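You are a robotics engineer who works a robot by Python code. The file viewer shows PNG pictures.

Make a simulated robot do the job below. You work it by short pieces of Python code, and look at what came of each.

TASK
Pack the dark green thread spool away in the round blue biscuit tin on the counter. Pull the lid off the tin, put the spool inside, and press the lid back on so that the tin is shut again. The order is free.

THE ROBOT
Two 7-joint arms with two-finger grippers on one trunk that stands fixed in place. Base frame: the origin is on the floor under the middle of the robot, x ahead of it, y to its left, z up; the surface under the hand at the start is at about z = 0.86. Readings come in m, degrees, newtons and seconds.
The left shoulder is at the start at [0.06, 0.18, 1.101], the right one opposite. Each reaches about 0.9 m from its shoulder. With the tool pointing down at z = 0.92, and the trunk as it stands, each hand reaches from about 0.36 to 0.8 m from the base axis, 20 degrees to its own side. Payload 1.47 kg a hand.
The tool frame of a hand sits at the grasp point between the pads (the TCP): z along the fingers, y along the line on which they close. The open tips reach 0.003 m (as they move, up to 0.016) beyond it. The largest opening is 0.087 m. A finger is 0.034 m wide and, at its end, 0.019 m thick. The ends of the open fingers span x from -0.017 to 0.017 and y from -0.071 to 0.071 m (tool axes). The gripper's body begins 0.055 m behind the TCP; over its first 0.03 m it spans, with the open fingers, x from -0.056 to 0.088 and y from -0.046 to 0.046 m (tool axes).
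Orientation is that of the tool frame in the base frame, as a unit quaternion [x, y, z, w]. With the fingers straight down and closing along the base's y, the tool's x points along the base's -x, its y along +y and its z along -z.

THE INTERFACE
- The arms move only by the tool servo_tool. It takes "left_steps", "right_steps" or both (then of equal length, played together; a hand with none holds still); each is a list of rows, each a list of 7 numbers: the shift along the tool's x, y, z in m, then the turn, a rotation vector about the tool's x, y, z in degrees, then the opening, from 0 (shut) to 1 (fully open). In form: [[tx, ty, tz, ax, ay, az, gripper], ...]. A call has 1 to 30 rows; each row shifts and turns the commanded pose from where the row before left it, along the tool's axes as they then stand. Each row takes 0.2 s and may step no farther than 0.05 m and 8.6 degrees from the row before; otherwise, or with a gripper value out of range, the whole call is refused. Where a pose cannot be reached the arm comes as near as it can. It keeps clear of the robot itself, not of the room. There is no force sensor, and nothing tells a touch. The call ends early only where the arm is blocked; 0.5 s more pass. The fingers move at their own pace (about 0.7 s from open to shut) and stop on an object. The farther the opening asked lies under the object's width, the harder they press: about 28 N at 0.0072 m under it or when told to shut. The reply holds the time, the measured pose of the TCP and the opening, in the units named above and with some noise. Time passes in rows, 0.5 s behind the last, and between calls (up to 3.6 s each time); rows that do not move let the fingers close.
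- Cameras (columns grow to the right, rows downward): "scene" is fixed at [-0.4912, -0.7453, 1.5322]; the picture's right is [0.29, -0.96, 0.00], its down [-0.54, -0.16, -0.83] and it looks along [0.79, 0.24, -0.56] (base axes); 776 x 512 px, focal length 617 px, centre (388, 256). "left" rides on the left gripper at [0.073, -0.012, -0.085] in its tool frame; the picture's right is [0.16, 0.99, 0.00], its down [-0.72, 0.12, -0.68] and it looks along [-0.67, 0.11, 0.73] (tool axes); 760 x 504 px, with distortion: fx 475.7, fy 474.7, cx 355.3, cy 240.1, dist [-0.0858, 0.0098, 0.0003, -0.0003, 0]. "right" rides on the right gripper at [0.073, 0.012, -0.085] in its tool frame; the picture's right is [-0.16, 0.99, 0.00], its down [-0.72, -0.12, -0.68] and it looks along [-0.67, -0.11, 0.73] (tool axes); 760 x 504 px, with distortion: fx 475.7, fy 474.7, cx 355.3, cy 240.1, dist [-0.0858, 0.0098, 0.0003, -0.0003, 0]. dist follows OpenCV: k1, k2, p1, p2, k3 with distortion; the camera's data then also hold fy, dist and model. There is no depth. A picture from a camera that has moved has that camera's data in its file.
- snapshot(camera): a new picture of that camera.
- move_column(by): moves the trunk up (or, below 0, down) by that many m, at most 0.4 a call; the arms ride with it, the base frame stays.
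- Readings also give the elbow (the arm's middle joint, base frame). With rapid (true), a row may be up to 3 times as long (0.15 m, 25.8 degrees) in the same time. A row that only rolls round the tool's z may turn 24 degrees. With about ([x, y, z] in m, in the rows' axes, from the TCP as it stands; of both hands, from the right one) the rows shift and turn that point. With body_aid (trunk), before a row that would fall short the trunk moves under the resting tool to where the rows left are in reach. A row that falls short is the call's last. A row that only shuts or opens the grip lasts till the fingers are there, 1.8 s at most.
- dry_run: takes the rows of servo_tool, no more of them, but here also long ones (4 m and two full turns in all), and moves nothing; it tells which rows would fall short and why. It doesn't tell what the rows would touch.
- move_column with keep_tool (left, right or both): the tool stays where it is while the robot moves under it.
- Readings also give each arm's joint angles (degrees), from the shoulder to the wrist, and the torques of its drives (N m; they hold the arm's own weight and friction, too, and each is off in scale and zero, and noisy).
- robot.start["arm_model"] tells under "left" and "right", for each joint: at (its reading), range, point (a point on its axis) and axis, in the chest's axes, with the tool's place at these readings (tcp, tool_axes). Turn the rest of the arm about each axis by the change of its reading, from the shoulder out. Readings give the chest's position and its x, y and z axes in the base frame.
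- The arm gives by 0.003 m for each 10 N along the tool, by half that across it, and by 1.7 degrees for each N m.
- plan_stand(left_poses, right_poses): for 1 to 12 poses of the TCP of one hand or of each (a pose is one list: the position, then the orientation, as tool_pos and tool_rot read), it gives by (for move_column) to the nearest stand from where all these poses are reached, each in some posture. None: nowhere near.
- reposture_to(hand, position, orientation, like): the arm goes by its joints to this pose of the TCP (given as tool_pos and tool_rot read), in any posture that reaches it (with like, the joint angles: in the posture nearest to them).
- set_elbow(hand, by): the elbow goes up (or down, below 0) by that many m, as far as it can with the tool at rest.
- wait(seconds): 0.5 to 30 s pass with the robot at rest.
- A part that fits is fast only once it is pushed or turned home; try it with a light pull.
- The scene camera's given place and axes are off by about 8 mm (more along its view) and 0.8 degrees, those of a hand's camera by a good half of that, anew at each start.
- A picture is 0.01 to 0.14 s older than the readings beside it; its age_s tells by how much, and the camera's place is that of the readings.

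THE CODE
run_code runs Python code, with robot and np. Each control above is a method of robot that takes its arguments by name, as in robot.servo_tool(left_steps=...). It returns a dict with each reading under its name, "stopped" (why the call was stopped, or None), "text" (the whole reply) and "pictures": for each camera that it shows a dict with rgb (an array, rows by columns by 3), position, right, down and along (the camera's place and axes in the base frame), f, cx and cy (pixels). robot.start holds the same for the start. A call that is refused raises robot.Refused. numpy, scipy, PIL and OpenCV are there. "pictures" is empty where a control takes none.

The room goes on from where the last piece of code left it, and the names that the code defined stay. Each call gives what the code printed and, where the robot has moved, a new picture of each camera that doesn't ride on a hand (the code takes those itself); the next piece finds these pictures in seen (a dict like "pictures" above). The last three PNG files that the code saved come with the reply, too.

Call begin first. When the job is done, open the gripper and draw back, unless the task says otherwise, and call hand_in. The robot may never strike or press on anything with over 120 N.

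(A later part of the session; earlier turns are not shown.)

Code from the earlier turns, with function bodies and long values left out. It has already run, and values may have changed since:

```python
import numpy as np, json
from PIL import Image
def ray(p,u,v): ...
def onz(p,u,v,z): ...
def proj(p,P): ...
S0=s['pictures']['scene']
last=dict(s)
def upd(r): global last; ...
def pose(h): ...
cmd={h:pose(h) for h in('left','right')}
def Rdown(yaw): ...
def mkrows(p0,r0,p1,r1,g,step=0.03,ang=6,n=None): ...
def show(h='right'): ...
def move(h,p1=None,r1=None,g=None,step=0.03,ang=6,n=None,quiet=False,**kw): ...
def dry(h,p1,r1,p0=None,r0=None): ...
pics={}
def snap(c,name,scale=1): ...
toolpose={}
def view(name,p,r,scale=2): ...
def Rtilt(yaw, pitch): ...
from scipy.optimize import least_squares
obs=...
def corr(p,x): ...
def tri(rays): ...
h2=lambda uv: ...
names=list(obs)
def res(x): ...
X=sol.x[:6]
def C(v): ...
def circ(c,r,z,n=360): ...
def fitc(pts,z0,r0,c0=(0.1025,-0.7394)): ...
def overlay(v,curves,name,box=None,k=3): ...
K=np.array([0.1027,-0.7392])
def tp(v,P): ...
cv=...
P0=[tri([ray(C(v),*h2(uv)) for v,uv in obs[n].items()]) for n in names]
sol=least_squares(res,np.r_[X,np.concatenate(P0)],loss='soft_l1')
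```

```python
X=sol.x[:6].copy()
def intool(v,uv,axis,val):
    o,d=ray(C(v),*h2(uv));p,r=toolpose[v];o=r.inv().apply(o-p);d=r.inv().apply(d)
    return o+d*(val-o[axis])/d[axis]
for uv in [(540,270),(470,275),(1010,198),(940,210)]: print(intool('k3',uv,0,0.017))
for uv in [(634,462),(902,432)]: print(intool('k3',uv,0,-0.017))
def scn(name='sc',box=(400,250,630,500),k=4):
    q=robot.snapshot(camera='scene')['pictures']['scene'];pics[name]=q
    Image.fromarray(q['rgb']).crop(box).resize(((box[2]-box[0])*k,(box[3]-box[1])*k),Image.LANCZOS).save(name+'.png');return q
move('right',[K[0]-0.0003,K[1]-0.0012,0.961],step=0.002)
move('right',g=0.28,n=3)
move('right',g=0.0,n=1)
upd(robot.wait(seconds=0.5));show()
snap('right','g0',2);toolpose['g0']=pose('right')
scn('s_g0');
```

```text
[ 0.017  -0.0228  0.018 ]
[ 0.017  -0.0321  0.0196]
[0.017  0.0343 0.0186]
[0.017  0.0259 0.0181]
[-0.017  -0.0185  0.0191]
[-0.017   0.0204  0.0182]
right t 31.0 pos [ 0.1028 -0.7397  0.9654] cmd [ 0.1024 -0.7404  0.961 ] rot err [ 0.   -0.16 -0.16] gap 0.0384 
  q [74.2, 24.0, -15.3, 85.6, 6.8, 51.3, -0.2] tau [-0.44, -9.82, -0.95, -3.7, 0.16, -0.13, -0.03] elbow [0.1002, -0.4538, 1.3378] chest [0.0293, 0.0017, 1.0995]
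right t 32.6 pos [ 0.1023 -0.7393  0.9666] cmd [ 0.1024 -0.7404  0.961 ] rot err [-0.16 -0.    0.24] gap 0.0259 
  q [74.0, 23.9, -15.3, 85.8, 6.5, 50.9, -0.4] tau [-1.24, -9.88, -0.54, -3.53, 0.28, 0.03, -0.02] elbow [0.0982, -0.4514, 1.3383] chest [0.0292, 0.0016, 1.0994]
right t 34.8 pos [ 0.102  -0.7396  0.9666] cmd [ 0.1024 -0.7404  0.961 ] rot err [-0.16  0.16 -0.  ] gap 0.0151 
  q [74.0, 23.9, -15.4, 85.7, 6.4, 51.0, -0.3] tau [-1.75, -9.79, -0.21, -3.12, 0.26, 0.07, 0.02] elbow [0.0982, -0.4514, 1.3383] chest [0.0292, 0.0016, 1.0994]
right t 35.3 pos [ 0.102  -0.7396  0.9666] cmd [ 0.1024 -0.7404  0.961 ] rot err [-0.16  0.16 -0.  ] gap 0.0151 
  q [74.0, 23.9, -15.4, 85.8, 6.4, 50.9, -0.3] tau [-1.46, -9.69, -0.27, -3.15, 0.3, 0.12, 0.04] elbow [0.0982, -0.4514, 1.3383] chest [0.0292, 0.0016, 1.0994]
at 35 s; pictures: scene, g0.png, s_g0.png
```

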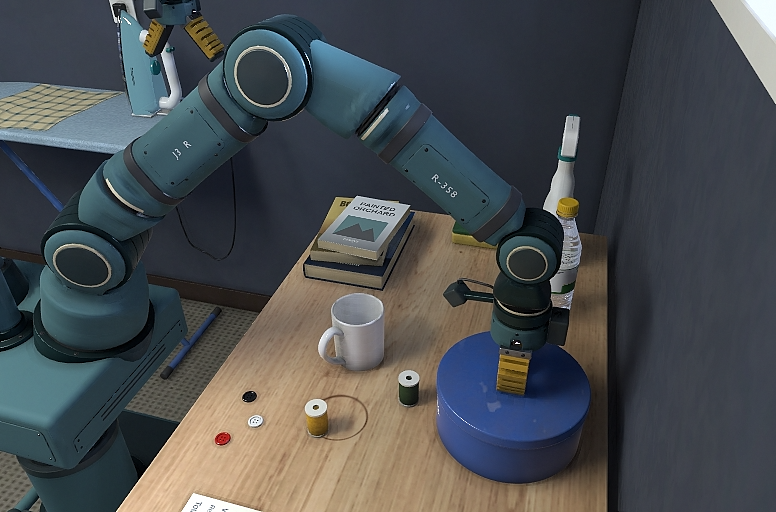

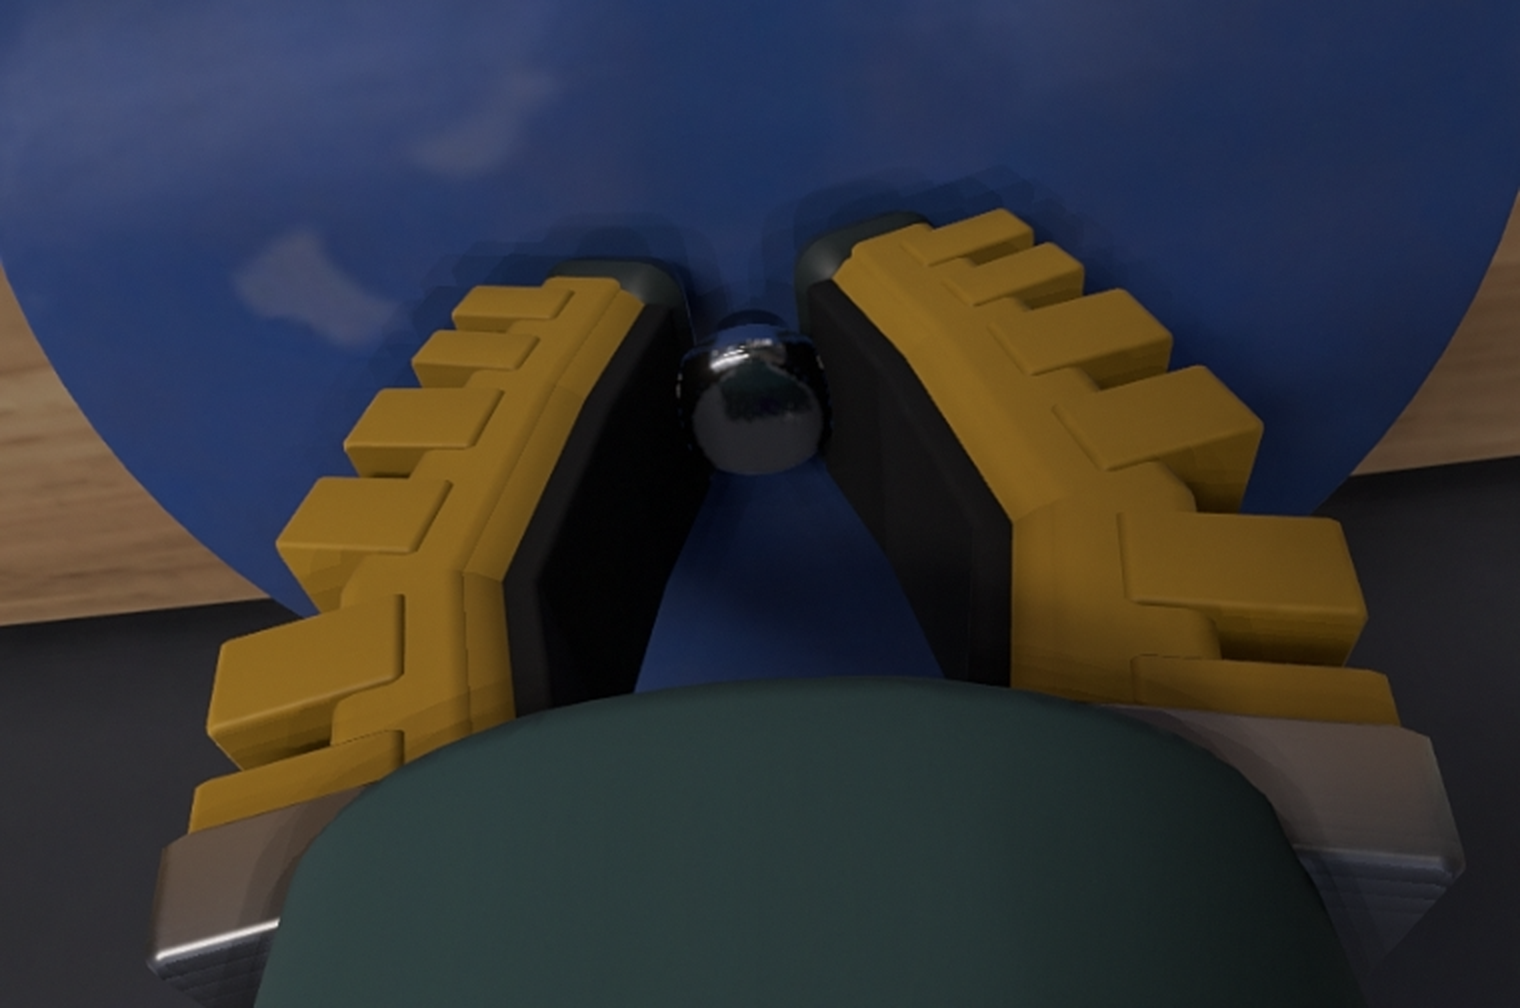

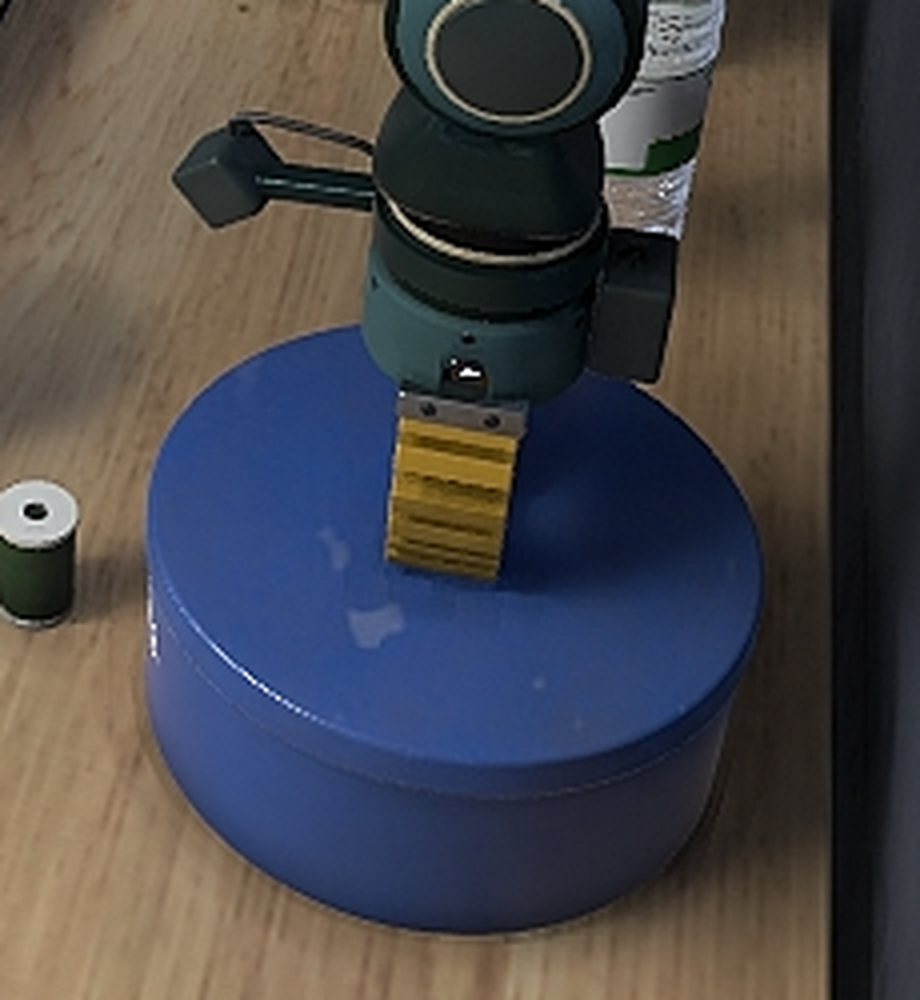

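```python
move('right',[0.1022,-0.7400,0.9675],step=0.003)
snap('right','g1',1);toolpose['g1']=pose('right')
scn('s_g1')
for z in(0.972,0.977,0.982):
    move('right',[0.1022,-0.7400,z],step=0.002)
snap('right','g2',2);toolpose['g2']=pose('right')
scn('s_g2');
```

```text
right t 36.4 pos [ 0.1017 -0.7387  0.9664] cmd [ 0.1022 -0.74    0.9675] rot err [-0.    0.16  0.32] gap 0.0131 
  q [73.9, 23.7, -15.5, 85.7, 6.4, 51.4, -0.3] tau [-1.29, -14.44, -1.44, -7.05, 0.0, 0.11, 0.01] elbow [0.1022, -0.451, 1.3412] chest [0.0294, 0.0009, 1.0994]
right t 37.4 pos [ 0.103  -0.7394  0.9715] cmd [ 0.1022 -0.74    0.972 ] rot err [-0.08  0.08  0.32] gap 0.0131 
  q [73.8, 23.2, -15.6, 85.9, 6.3, 51.7, -0.3] tau [-0.94, -14.08, -1.37, -7.32, 0.05, 0.23, -0.04] elbow [0.0997, -0.4524, 1.34] chest [0.0305, -0.0007, 1.0995]
right t 38.3 pos [ 0.1028 -0.7382  0.9765] cmd [ 0.1022 -0.74    0.977 ] rot err [-0.08  0.08  0.32] gap 0.0131 
  q [73.7, 22.7, -15.7, 85.6, 6.1, 52.5, -0.2] tau [-1.15, -13.95, -1.37, -7.26, 0.05, 0.1, 0.04] elbow [0.1011, -0.4508, 1.3457] chest [0.0305, -0.0007, 1.0995]
right t 39.4 pos [ 0.1023 -0.7399  0.9827] cmd [ 0.1022 -0.74    0.982 ] rot err [-0.08  0.08  0.32] gap 0.0131 
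  q [73.6, 22.2, -15.8, 85.5, 6.0, 53.0, -0.1] tau [-1.1, -13.26, -1.37, -7.14, 0.1, 0.13, 0.03] elbow [0.0994, -0.4472, 1.3455] chest [0.0305, -0.0006, 1.0995]
at 39 s; pictures: scene, s_g1.png, g2.png, s_g2.png
```

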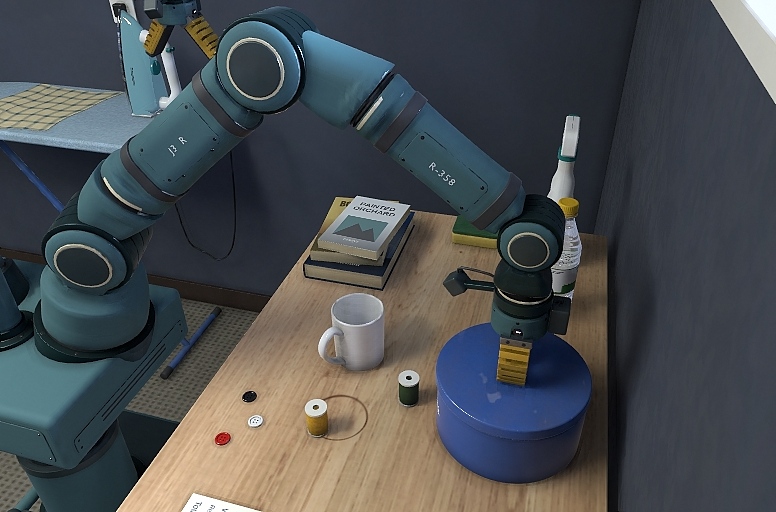

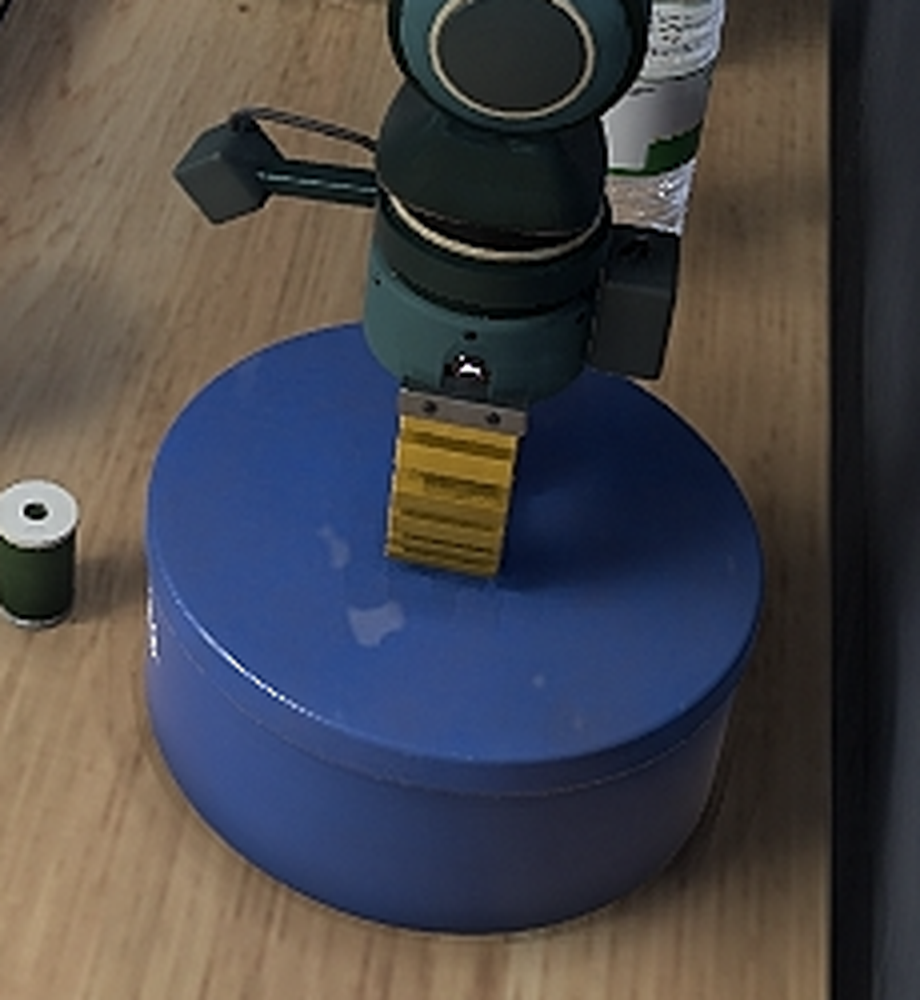

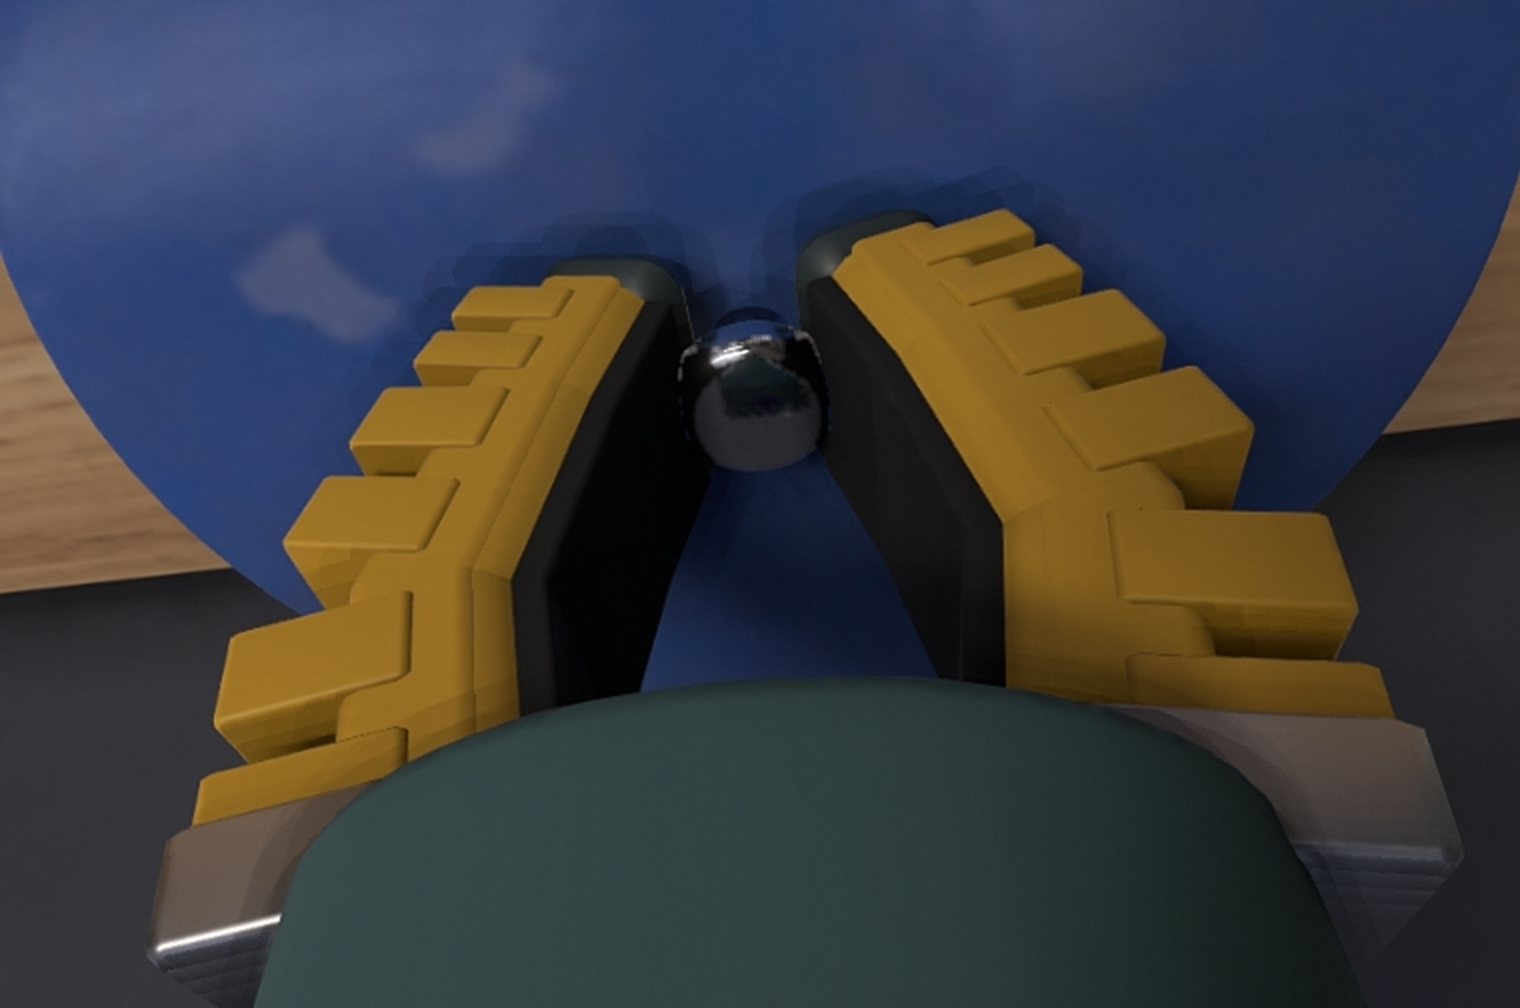

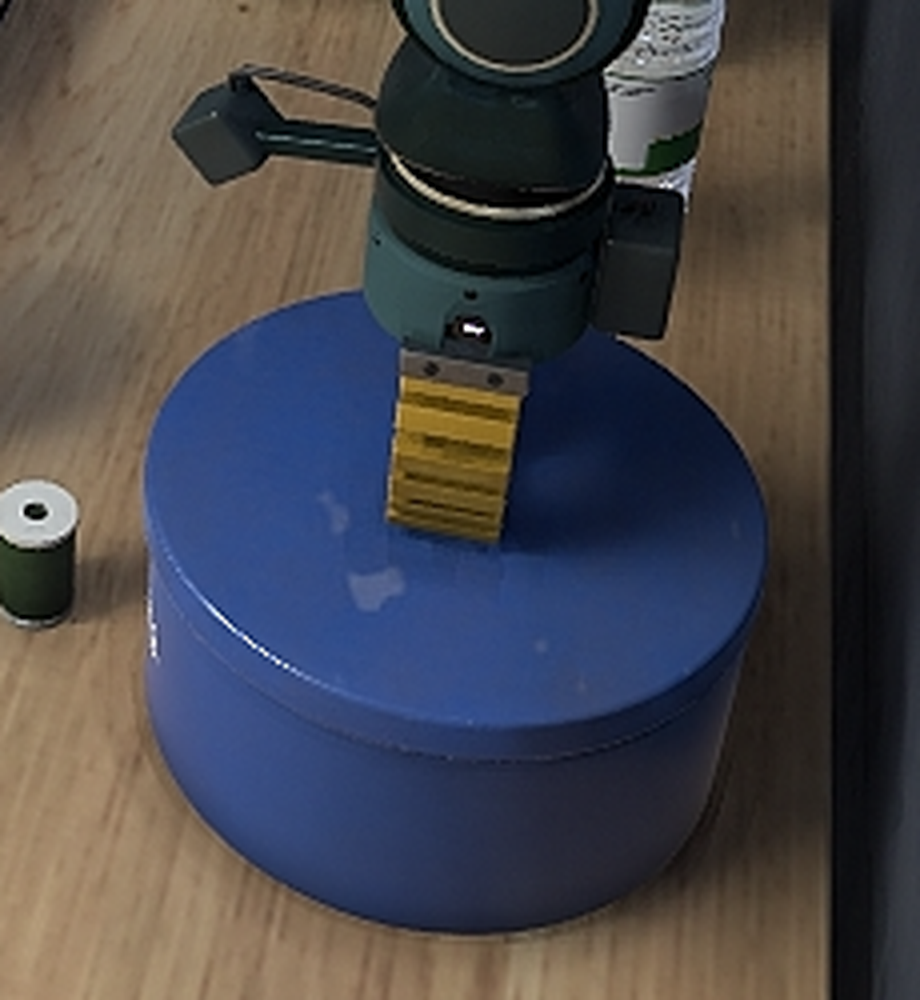

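```python
move('right',[0.1022,-0.7400,0.995],step=0.003)
move('right',[0.1022,-0.7400,1.03],step=0.008)
scn('s_g3')
snap('right','g3',1);toolpose['g3']=pose('right')
for n,uv in dict(stamp=(207,135),stamp2=(190,68),green1=(35,412),green2=(105,740),tin=(1036,460),edge=(50,797)).items(): print(n,onz(C('v6'),*h2(uv),0.857))
for n,uv in dict(edge=(160,30),edge2=(340,470)).items(): print(n,onz(C('v7'),*h2(uv),0.857))
```

```text
right t 40.7 pos [ 0.1029 -0.739   0.9941] cmd [ 0.1022 -0.74    0.995 ] rot err [-0.08  0.08  0.32] gap 0.0131 
  q [73.3, 21.3, -16.0, 84.8, 5.7, 54.6, 0.2] tau [-0.97, -13.58, -1.41, -7.3, 0.05, 0.1, 0.01] elbow [0.0951, -0.4428, 1.3511] chest [0.0305, -0.0006, 1.0995]
right t 42.0 pos [ 0.1026 -0.7398  1.0291] cmd [ 0.1022 -0.74    1.03  ] rot err [-0.08  0.08  0.32] gap 0.0131 
  q [72.5, 18.6, -16.5, 83.1, 4.8, 58.9, 0.8] tau [-0.96, -12.81, -1.26, -7.21, 0.06, 0.02, 0.06] elbow [0.0953, -0.431, 1.3632] chest [0.0305, -0.0005, 1.0995]
stamp [-0.3223 -0.5398  0.857 ]
stamp2 [-0.3206 -0.5132  0.857 ]
green1 [-0.4543 -0.6427  0.857 ]
green2 [-0.5032 -0.8324  0.857 ]
tin [ 0.0051 -0.7346  0.857 ]
edge [-0.5596 -0.8694  0.857 ]
edge [-0.1275 -0.8717  0.857 ]
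edge2 [ 0.0526 -0.8728  0.857 ]
at 42 s; pictures: scene, s_g3.png, g3.png
```

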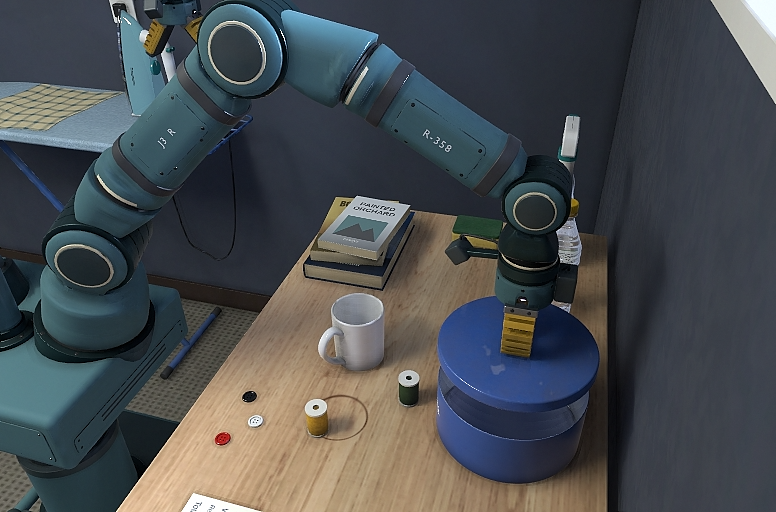

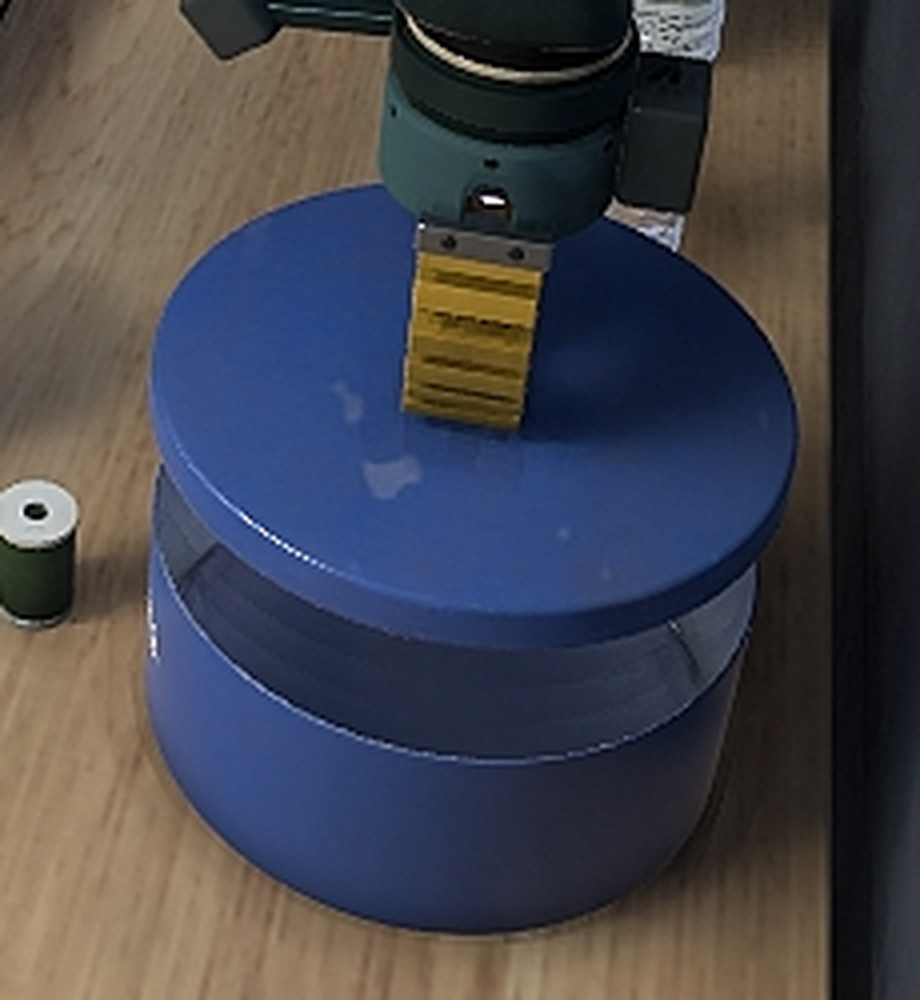

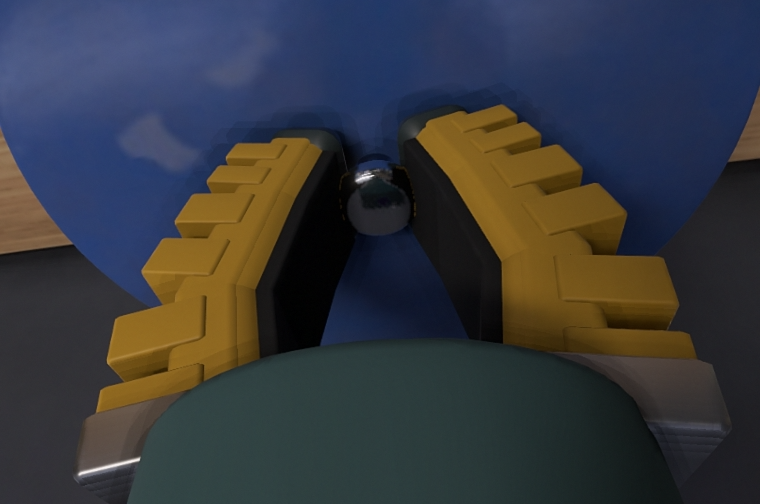

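```python
def oncyl(p,u,v,c,r):
    o,d=ray(p,u,v);a=d[:2]@d[:2];oc=o[:2]-c;bb=2*oc@d[:2];cc=oc@oc-r*r
    t=(-bb-np.sqrt(bb*bb-4*a*cc))/(2*a);return o+t*d
print('skirt',oncyl(C('v2'),230+760/4,657/4,K,0.099),oncyl(C('v4'),270+840/4,70+371/4,K,0.099))
L=np.array([-0.14,-0.70])
dry('right',[L[0],L[1],1.03],Rdown(-90))
dry('right',[L[0],L[1],0.89],Rdown(-90),np.array([0.1022,-0.74,1.03]),Rdown(-90))
move('right',[L[0],L[1],1.03],step=0.015)
move('right',[L[0],L[1],0.915],step=0.012)
snap('right','g4',1);toolpose['g4']=pose('right')
```

```text
skirt [ 0.1207 -0.6418  0.9262] [ 0.1772 -0.674   0.9275]
every row is in reach
every row is in reach
right t 45.7 pos [-0.1372 -0.6979  1.0302] cmd [-0.14 -0.7   1.03] rot err [-0.    0.16  0.32] gap 0.0131 
  q [97.6, 19.6, -21.8, 84.7, 18.7, 59.9, -34.2] tau [1.07, -13.72, -3.16, -7.01, -0.04, 0.0, 0.04] elbow [0.0253, -0.4352, 1.357] chest [0.0303, -0.0007, 1.0995]
right t 48.1 pos [-0.1395 -0.6985  0.915 ] cmd [-0.14  -0.7    0.915] rot err [-0.08  0.08  0.08] gap 0.0131 
  q [100.3, 29.3, -17.0, 88.3, 22.4, 46.7, -37.1] tau [2.1, -14.8, -3.07, -5.8, 0.03, 0.0, -0.03] elbow [0.0127, -0.4741, 1.3111] chest [0.0305, -0.0008, 1.0996]
at 48 s; pictures: scene, g4.png
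```

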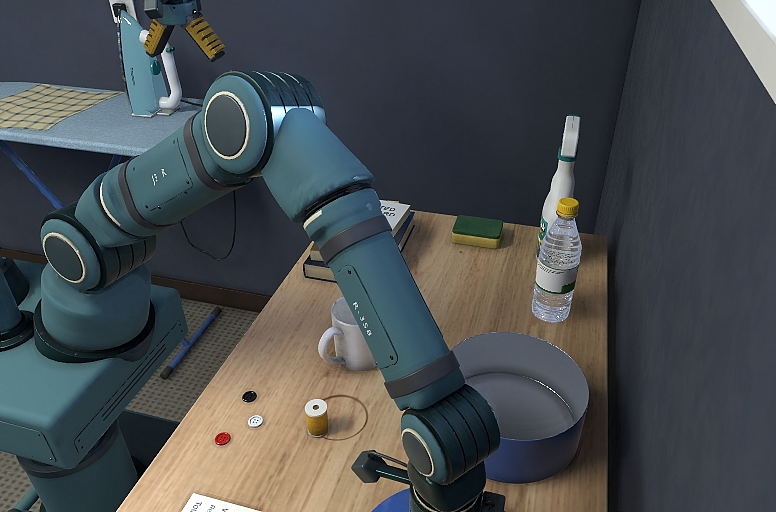

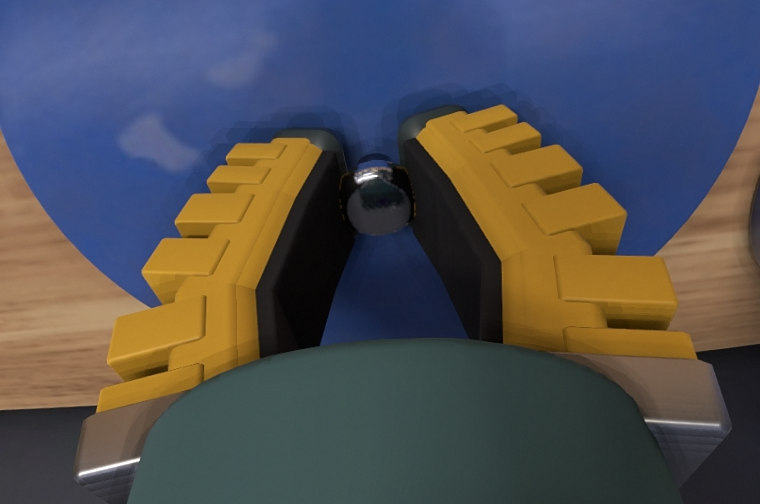

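```python
def brief(h='right'):
    p,r=pose(h);print('cmd z %.4f'%cmd[h][0][2],'pos',p,'tau',last[h+'_joint torques'],'gap',last[h+'_finger_gap'])
move('right',[L[0],L[1],0.904],step=0.004,quiet=True);brief()
t0=last['right_joint torques'][3]
for z in np.arange(0.902,0.889,-0.0015):
    move('right',[L[0],L[1],z],n=1,quiet=True);brief()
    if last['right_joint torques'][3]>t0+1.0: break
snap('right','g5',1);toolpose['g5']=pose('right')
```

```text
cmd z 0.9040 pos [-0.1398 -0.6975  0.903 ] tau [2.4, -14.72, -3.06, -5.94, 0.1, -0.01, -0.03] gap 0.0131
cmd z 0.9020 pos [-0.1378 -0.6979  0.9016] tau [1.94, -14.11, -3.03, -6.01, 0.12, 0.02, 0.0] gap 0.0131
cmd z 0.9005 pos [-0.1378 -0.6973  0.9   ] tau [1.82, -14.46, -3.03, -5.88, 0.12, 0.01, 0.03] gap 0.0131
cmd z 0.8990 pos [-0.1394 -0.6992  0.8978] tau [2.17, -14.26, -2.95, -5.66, 0.11, 0.04, -0.03] gap 0.0131
cmd z 0.8975 pos [-0.1392 -0.6988  0.8974] tau [2.31, -14.36, -2.84, -6.07, 0.12, 0.12, 0.0] gap 0.0131
cmd z 0.8960 pos [-0.1399 -0.6979  0.8953] tau [2.34, -14.47, -2.81, -6.19, 0.18, 0.12, -0.03] gap 0.0131
cmd z 0.8945 pos [-0.1391 -0.6996  0.8939] tau [1.75, -14.01, -3.14, -5.81, 0.05, -0.06, 0.04] gap 0.0131
cmd z 0.8930 pos [-0.1391 -0.6996  0.8938] tau [2.61, -12.23, -2.98, -4.05, -0.05, 0.1, -0.02] gap 0.0131
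at 53 s; pictures: scene, g5.png
```

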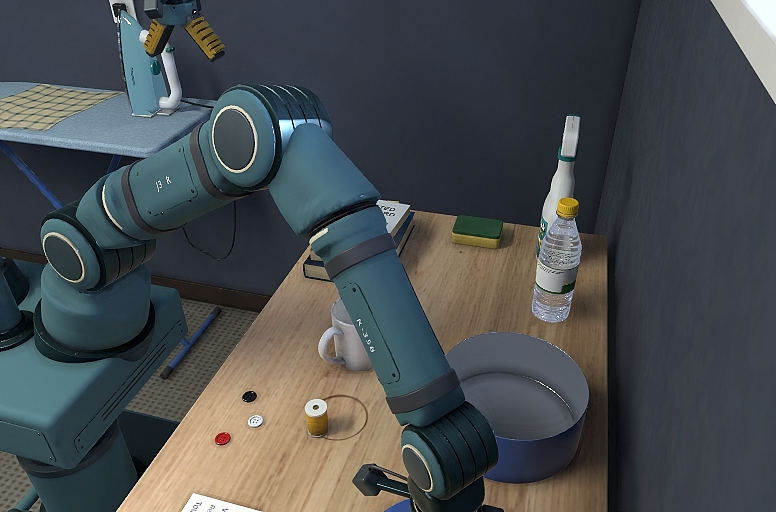

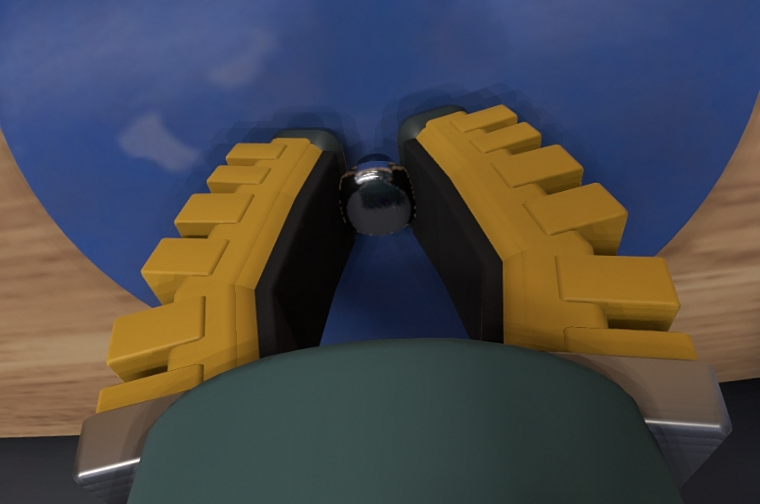

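```python
move('right',[L[0],L[1],0.8945],n=1,quiet=True);brief()
move('right',g=0.25,n=3,quiet=True)
move('right',g=0.42,n=3,quiet=True);brief()
snap('right','r0',1);toolpose['r0']=pose('right')
move('right',[L[0],L[1],0.93],step=0.008,quiet=True)
snap('right','r1',1);toolpose['r1']=pose('right')
move('right',[L[0],L[1],1.08],step=0.025)
move('right',g=1.0,n=1,quiet=True)
view('v8',[0.11,-0.50,1.12],Rtilt(-90,20))
```

```text
cmd z 0.8945 pos [-0.1396 -0.6978  0.8933] tau [2.22, -14.06, -3.14, -5.04, -0.01, 0.09, -0.03] gap 0.0131
cmd z 0.8945 pos [-0.1396 -0.6976  0.8937] tau [1.68, -13.93, -2.86, -5.37, 0.08, 0.05, 0.01] gap 0.0375
right t 58.6 pos [-0.139  -0.6976  1.0807] cmd [-0.14 -0.7   1.08] rot err [-0.08  0.24  0.16] gap 0.0375 
  q [98.5, 16.3, -21.4, 81.1, 16.5, 66.4, -32.7] tau [1.54, -12.93, -2.8, -6.97, 0.06, 0.08, 0.06] elbow [0.0246, -0.4176, 1.3728] chest [0.0304, -0.0007, 1.0996]
right t 62.0 pos [ 0.11   -0.4981  1.1216] cmd [ 0.11 -0.5   1.12] rot err [-0.13  0.44  0.32] gap 0.0867 
  q [77.5, -12.1, -2.1, 115.8, -0.9, 76.3, 10.6] tau [-0.87, -6.64, -0.13, -6.92, 0.18, 0.46, -0.02] elbow [0.0497, -0.2685, 1.455] chest [0.031, 0.0001, 1.101]
at 62 s; pictures: scene, r0.png, r1.png, v8.png
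```

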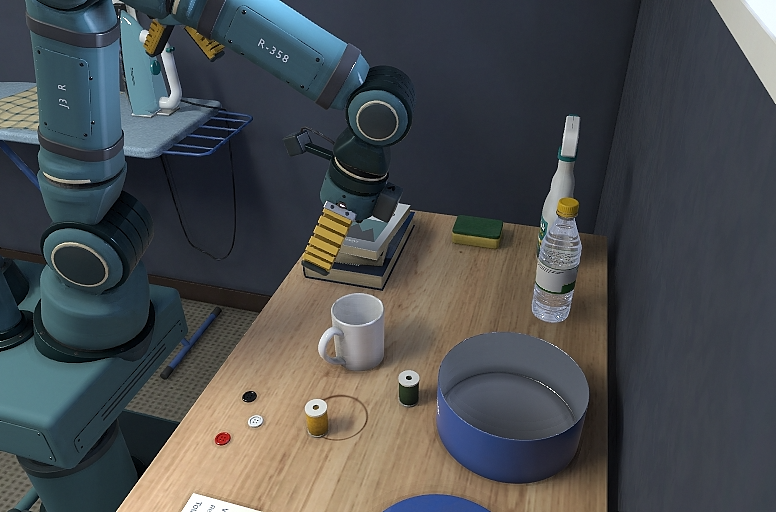

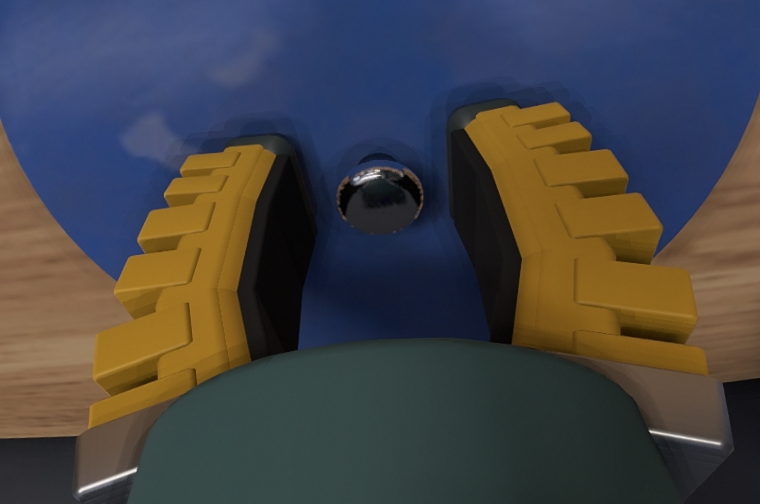

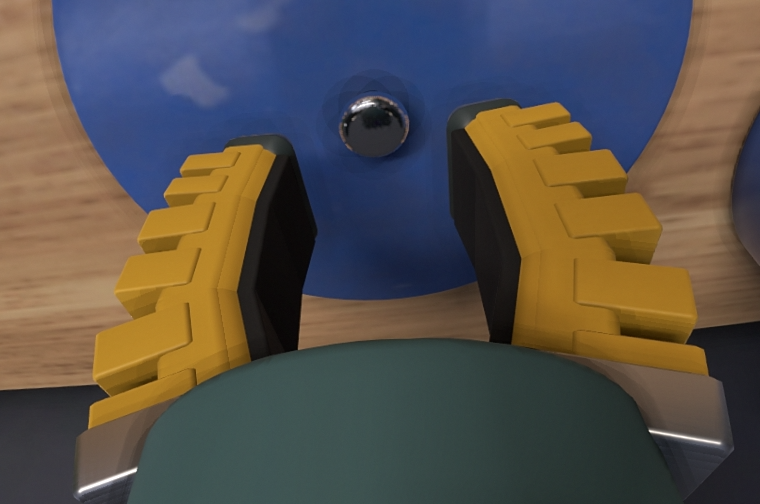

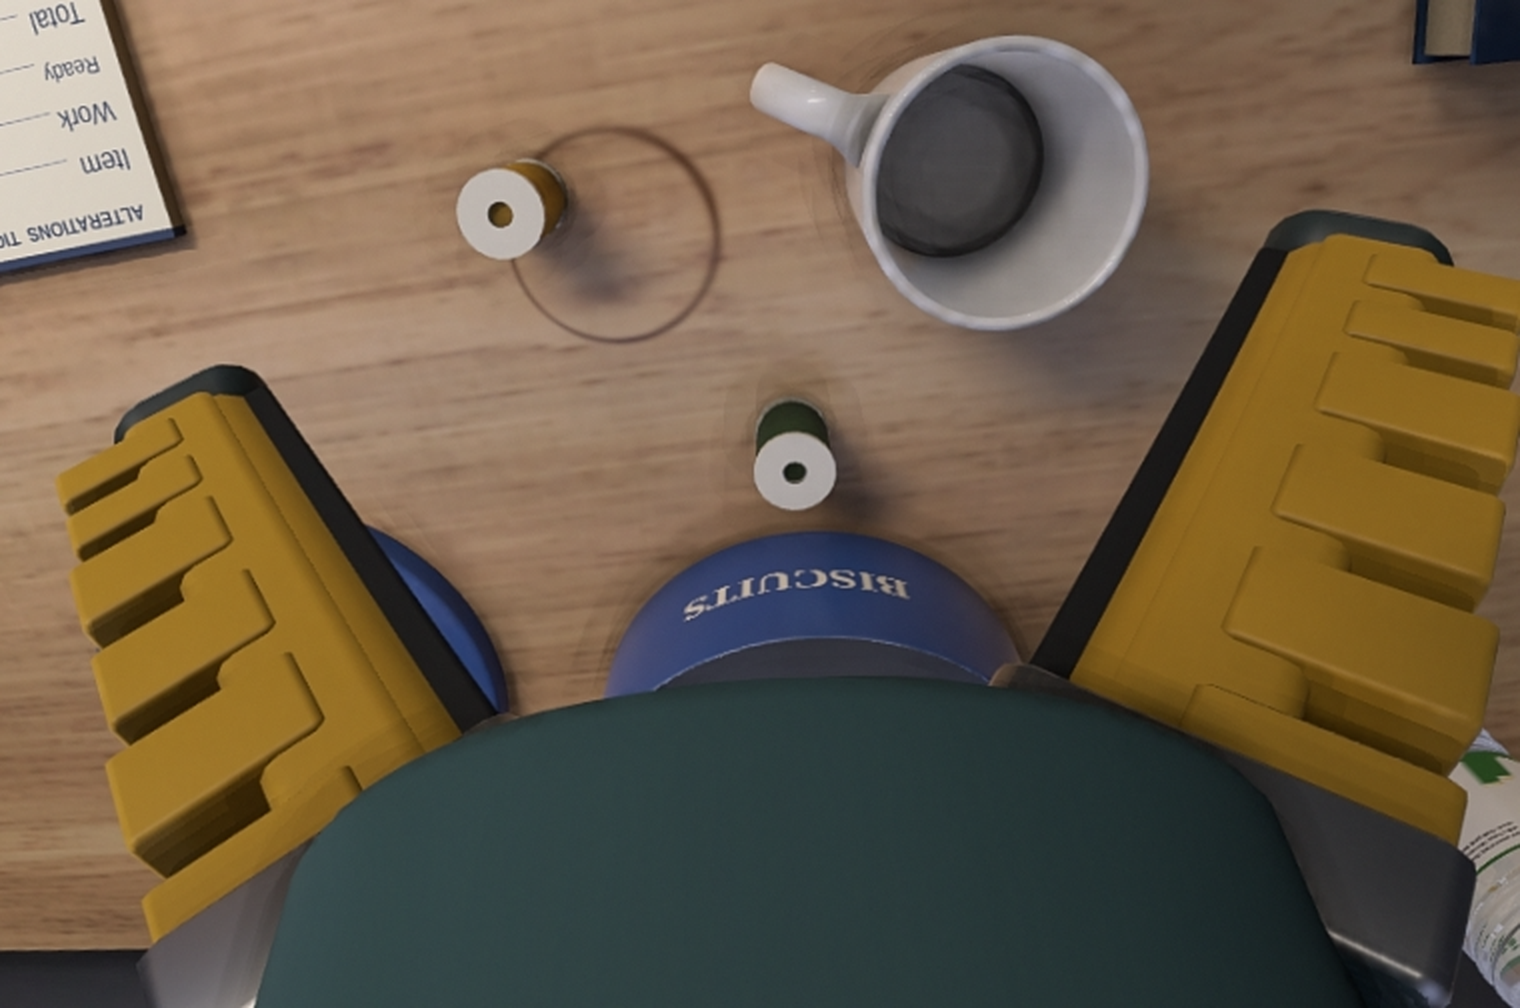

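```python
mug=tri([ray(C('v8'),*h2((1005,183))),ray(S0,357.7,309)]);print('mug rim',mug,np.linalg.norm(onz(C('v8'),*h2((1149,175)),mug[2])-mug))
print('spool',onz(C('v8'),*h2((795,471)),0.9007))
print('rim',oncyl(C('v8'),*h2((820,637)),K,0.097))
SP=np.array([0.1098,-0.5961])
move('right',[SP[0],SP[1],1.05],Rdown(-80),g=0.6)
move('right',[SP[0],SP[1],0.96],step=0.015)
snap('right','p0',2);toolpose['p0']=pose('right')
scn('s_p0',(280,200,600,480),3);
```

```text
mug rim [ 0.1797 -0.4968  0.9527] 0.038524579582169774
spool [ 0.1099 -0.5947  0.9007]
rim [ 0.1118 -0.6426  0.9394]
right t 63.8 pos [ 0.1098 -0.5941  1.0508] cmd [ 0.1098 -0.5961  1.05  ] rot err [ 0.16  0.01 -0.02] gap 0.0532 
  q [76.5, -3.1, -5.0, 114.8, -4.1, 48.5, 0.6] tau [-0.41, -8.78, 0.19, -5.91, 0.01, -0.01, 0.09] elbow [0.061, -0.3221, 1.4374] chest [0.031, 0.0001, 1.101]
right t 65.5 pos [ 0.1098 -0.5949  0.9585] cmd [ 0.1098 -0.5961  0.96  ] rot err [ 0.16  0.01 -0.18] gap 0.0532 
  q [76.4, 7.0, -6.5, 118.9, -2.9, 34.4, -0.6] tau [-0.8, -9.7, -0.15, -4.94, -0.03, -0.02, 0.02] elbow [0.0759, -0.376, 1.4086] chest [0.031, -0.0, 1.101]
at 66 s; pictures: scene, p0.png, s_p0.png
```

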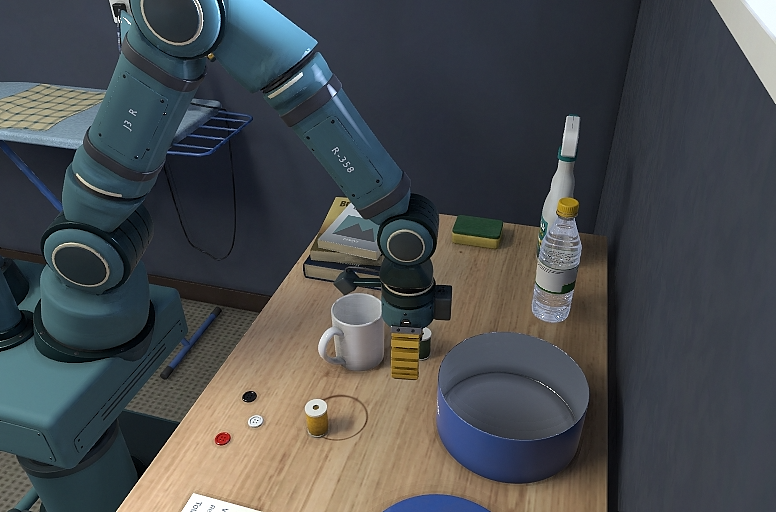

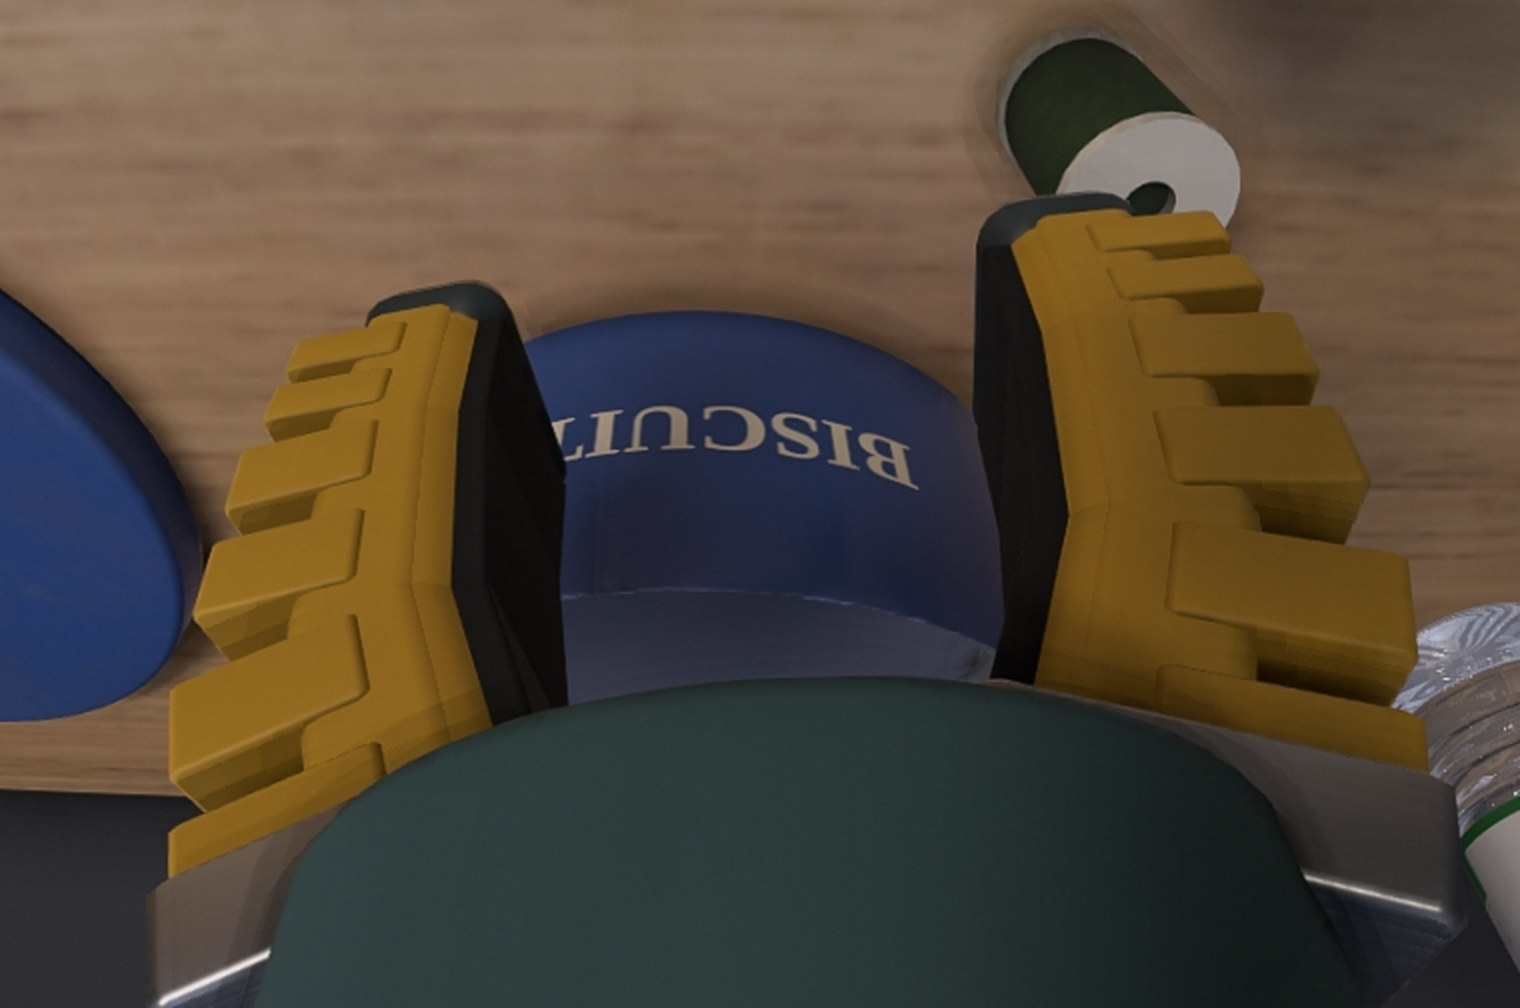

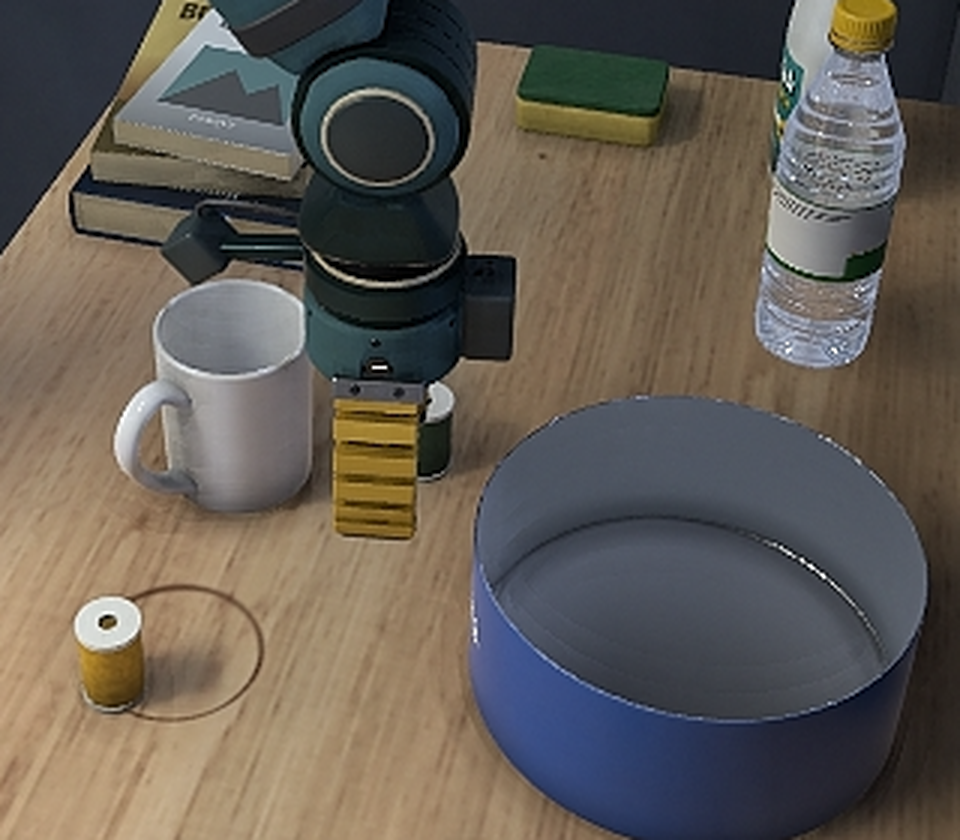

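```python
print('spool now',onz(C('p0'),*h2((1149,202)),0.9007))
move('right',[SP[0],SP[1],1.06],step=0.02)
move('right',g=1.0,n=1,quiet=True)
view('v9',[0.19,-0.55,1.10],Rtilt(-90,15))
view('v10',[0.13,-0.56,1.08],Rtilt(-45,10))
```

```text
spool now [ 0.1774 -0.5938  0.9007]
right t 67.4 pos [ 0.1101 -0.593   1.0605] cmd [ 0.1098 -0.5961  1.06  ] rot err [ 0.    0.   -0.02] gap 0.0532 
  q [74.3, -4.0, -6.8, 114.2, -4.4, 50.0, 1.2] tau [-0.68, -8.34, 0.17, -6.58, 0.09, 0.05, 0.01] elbow [0.0613, -0.3171, 1.4377] chest [0.031, -0.0001, 1.101]
right t 69.4 pos [ 0.1911 -0.5468  1.1007] cmd [ 0.19 -0.55  1.1 ] rot err [0.03 0.08 0.01] gap 0.0872 
  q [68.1, -3.0, -0.1, 107.7, -2.0, 70.8, 22.2] tau [-0.97, -8.51, 0.49, -6.65, 0.23, 0.33, -0.01] elbow [0.067, -0.3219, 1.4372] chest [0.031, 0.0001, 1.101]
right t 71.8 pos [ 0.1296 -0.5597  1.0802] cmd [ 0.13 -0.56  1.08] rot err [ 0.2  -0.03  0.14] gap 0.0872 
  q [68.0, -5.3, -5.3, 113.5, -12.3, 62.1, -22.4] tau [-0.75, -8.28, 0.38, -6.1, -0.07, 0.16, 0.06] elbow [0.0596, -0.307, 1.4449] chest [0.0309, 0.0001, 1.101]
at 72 s; pictures: scene, v9.png, v10.png
```

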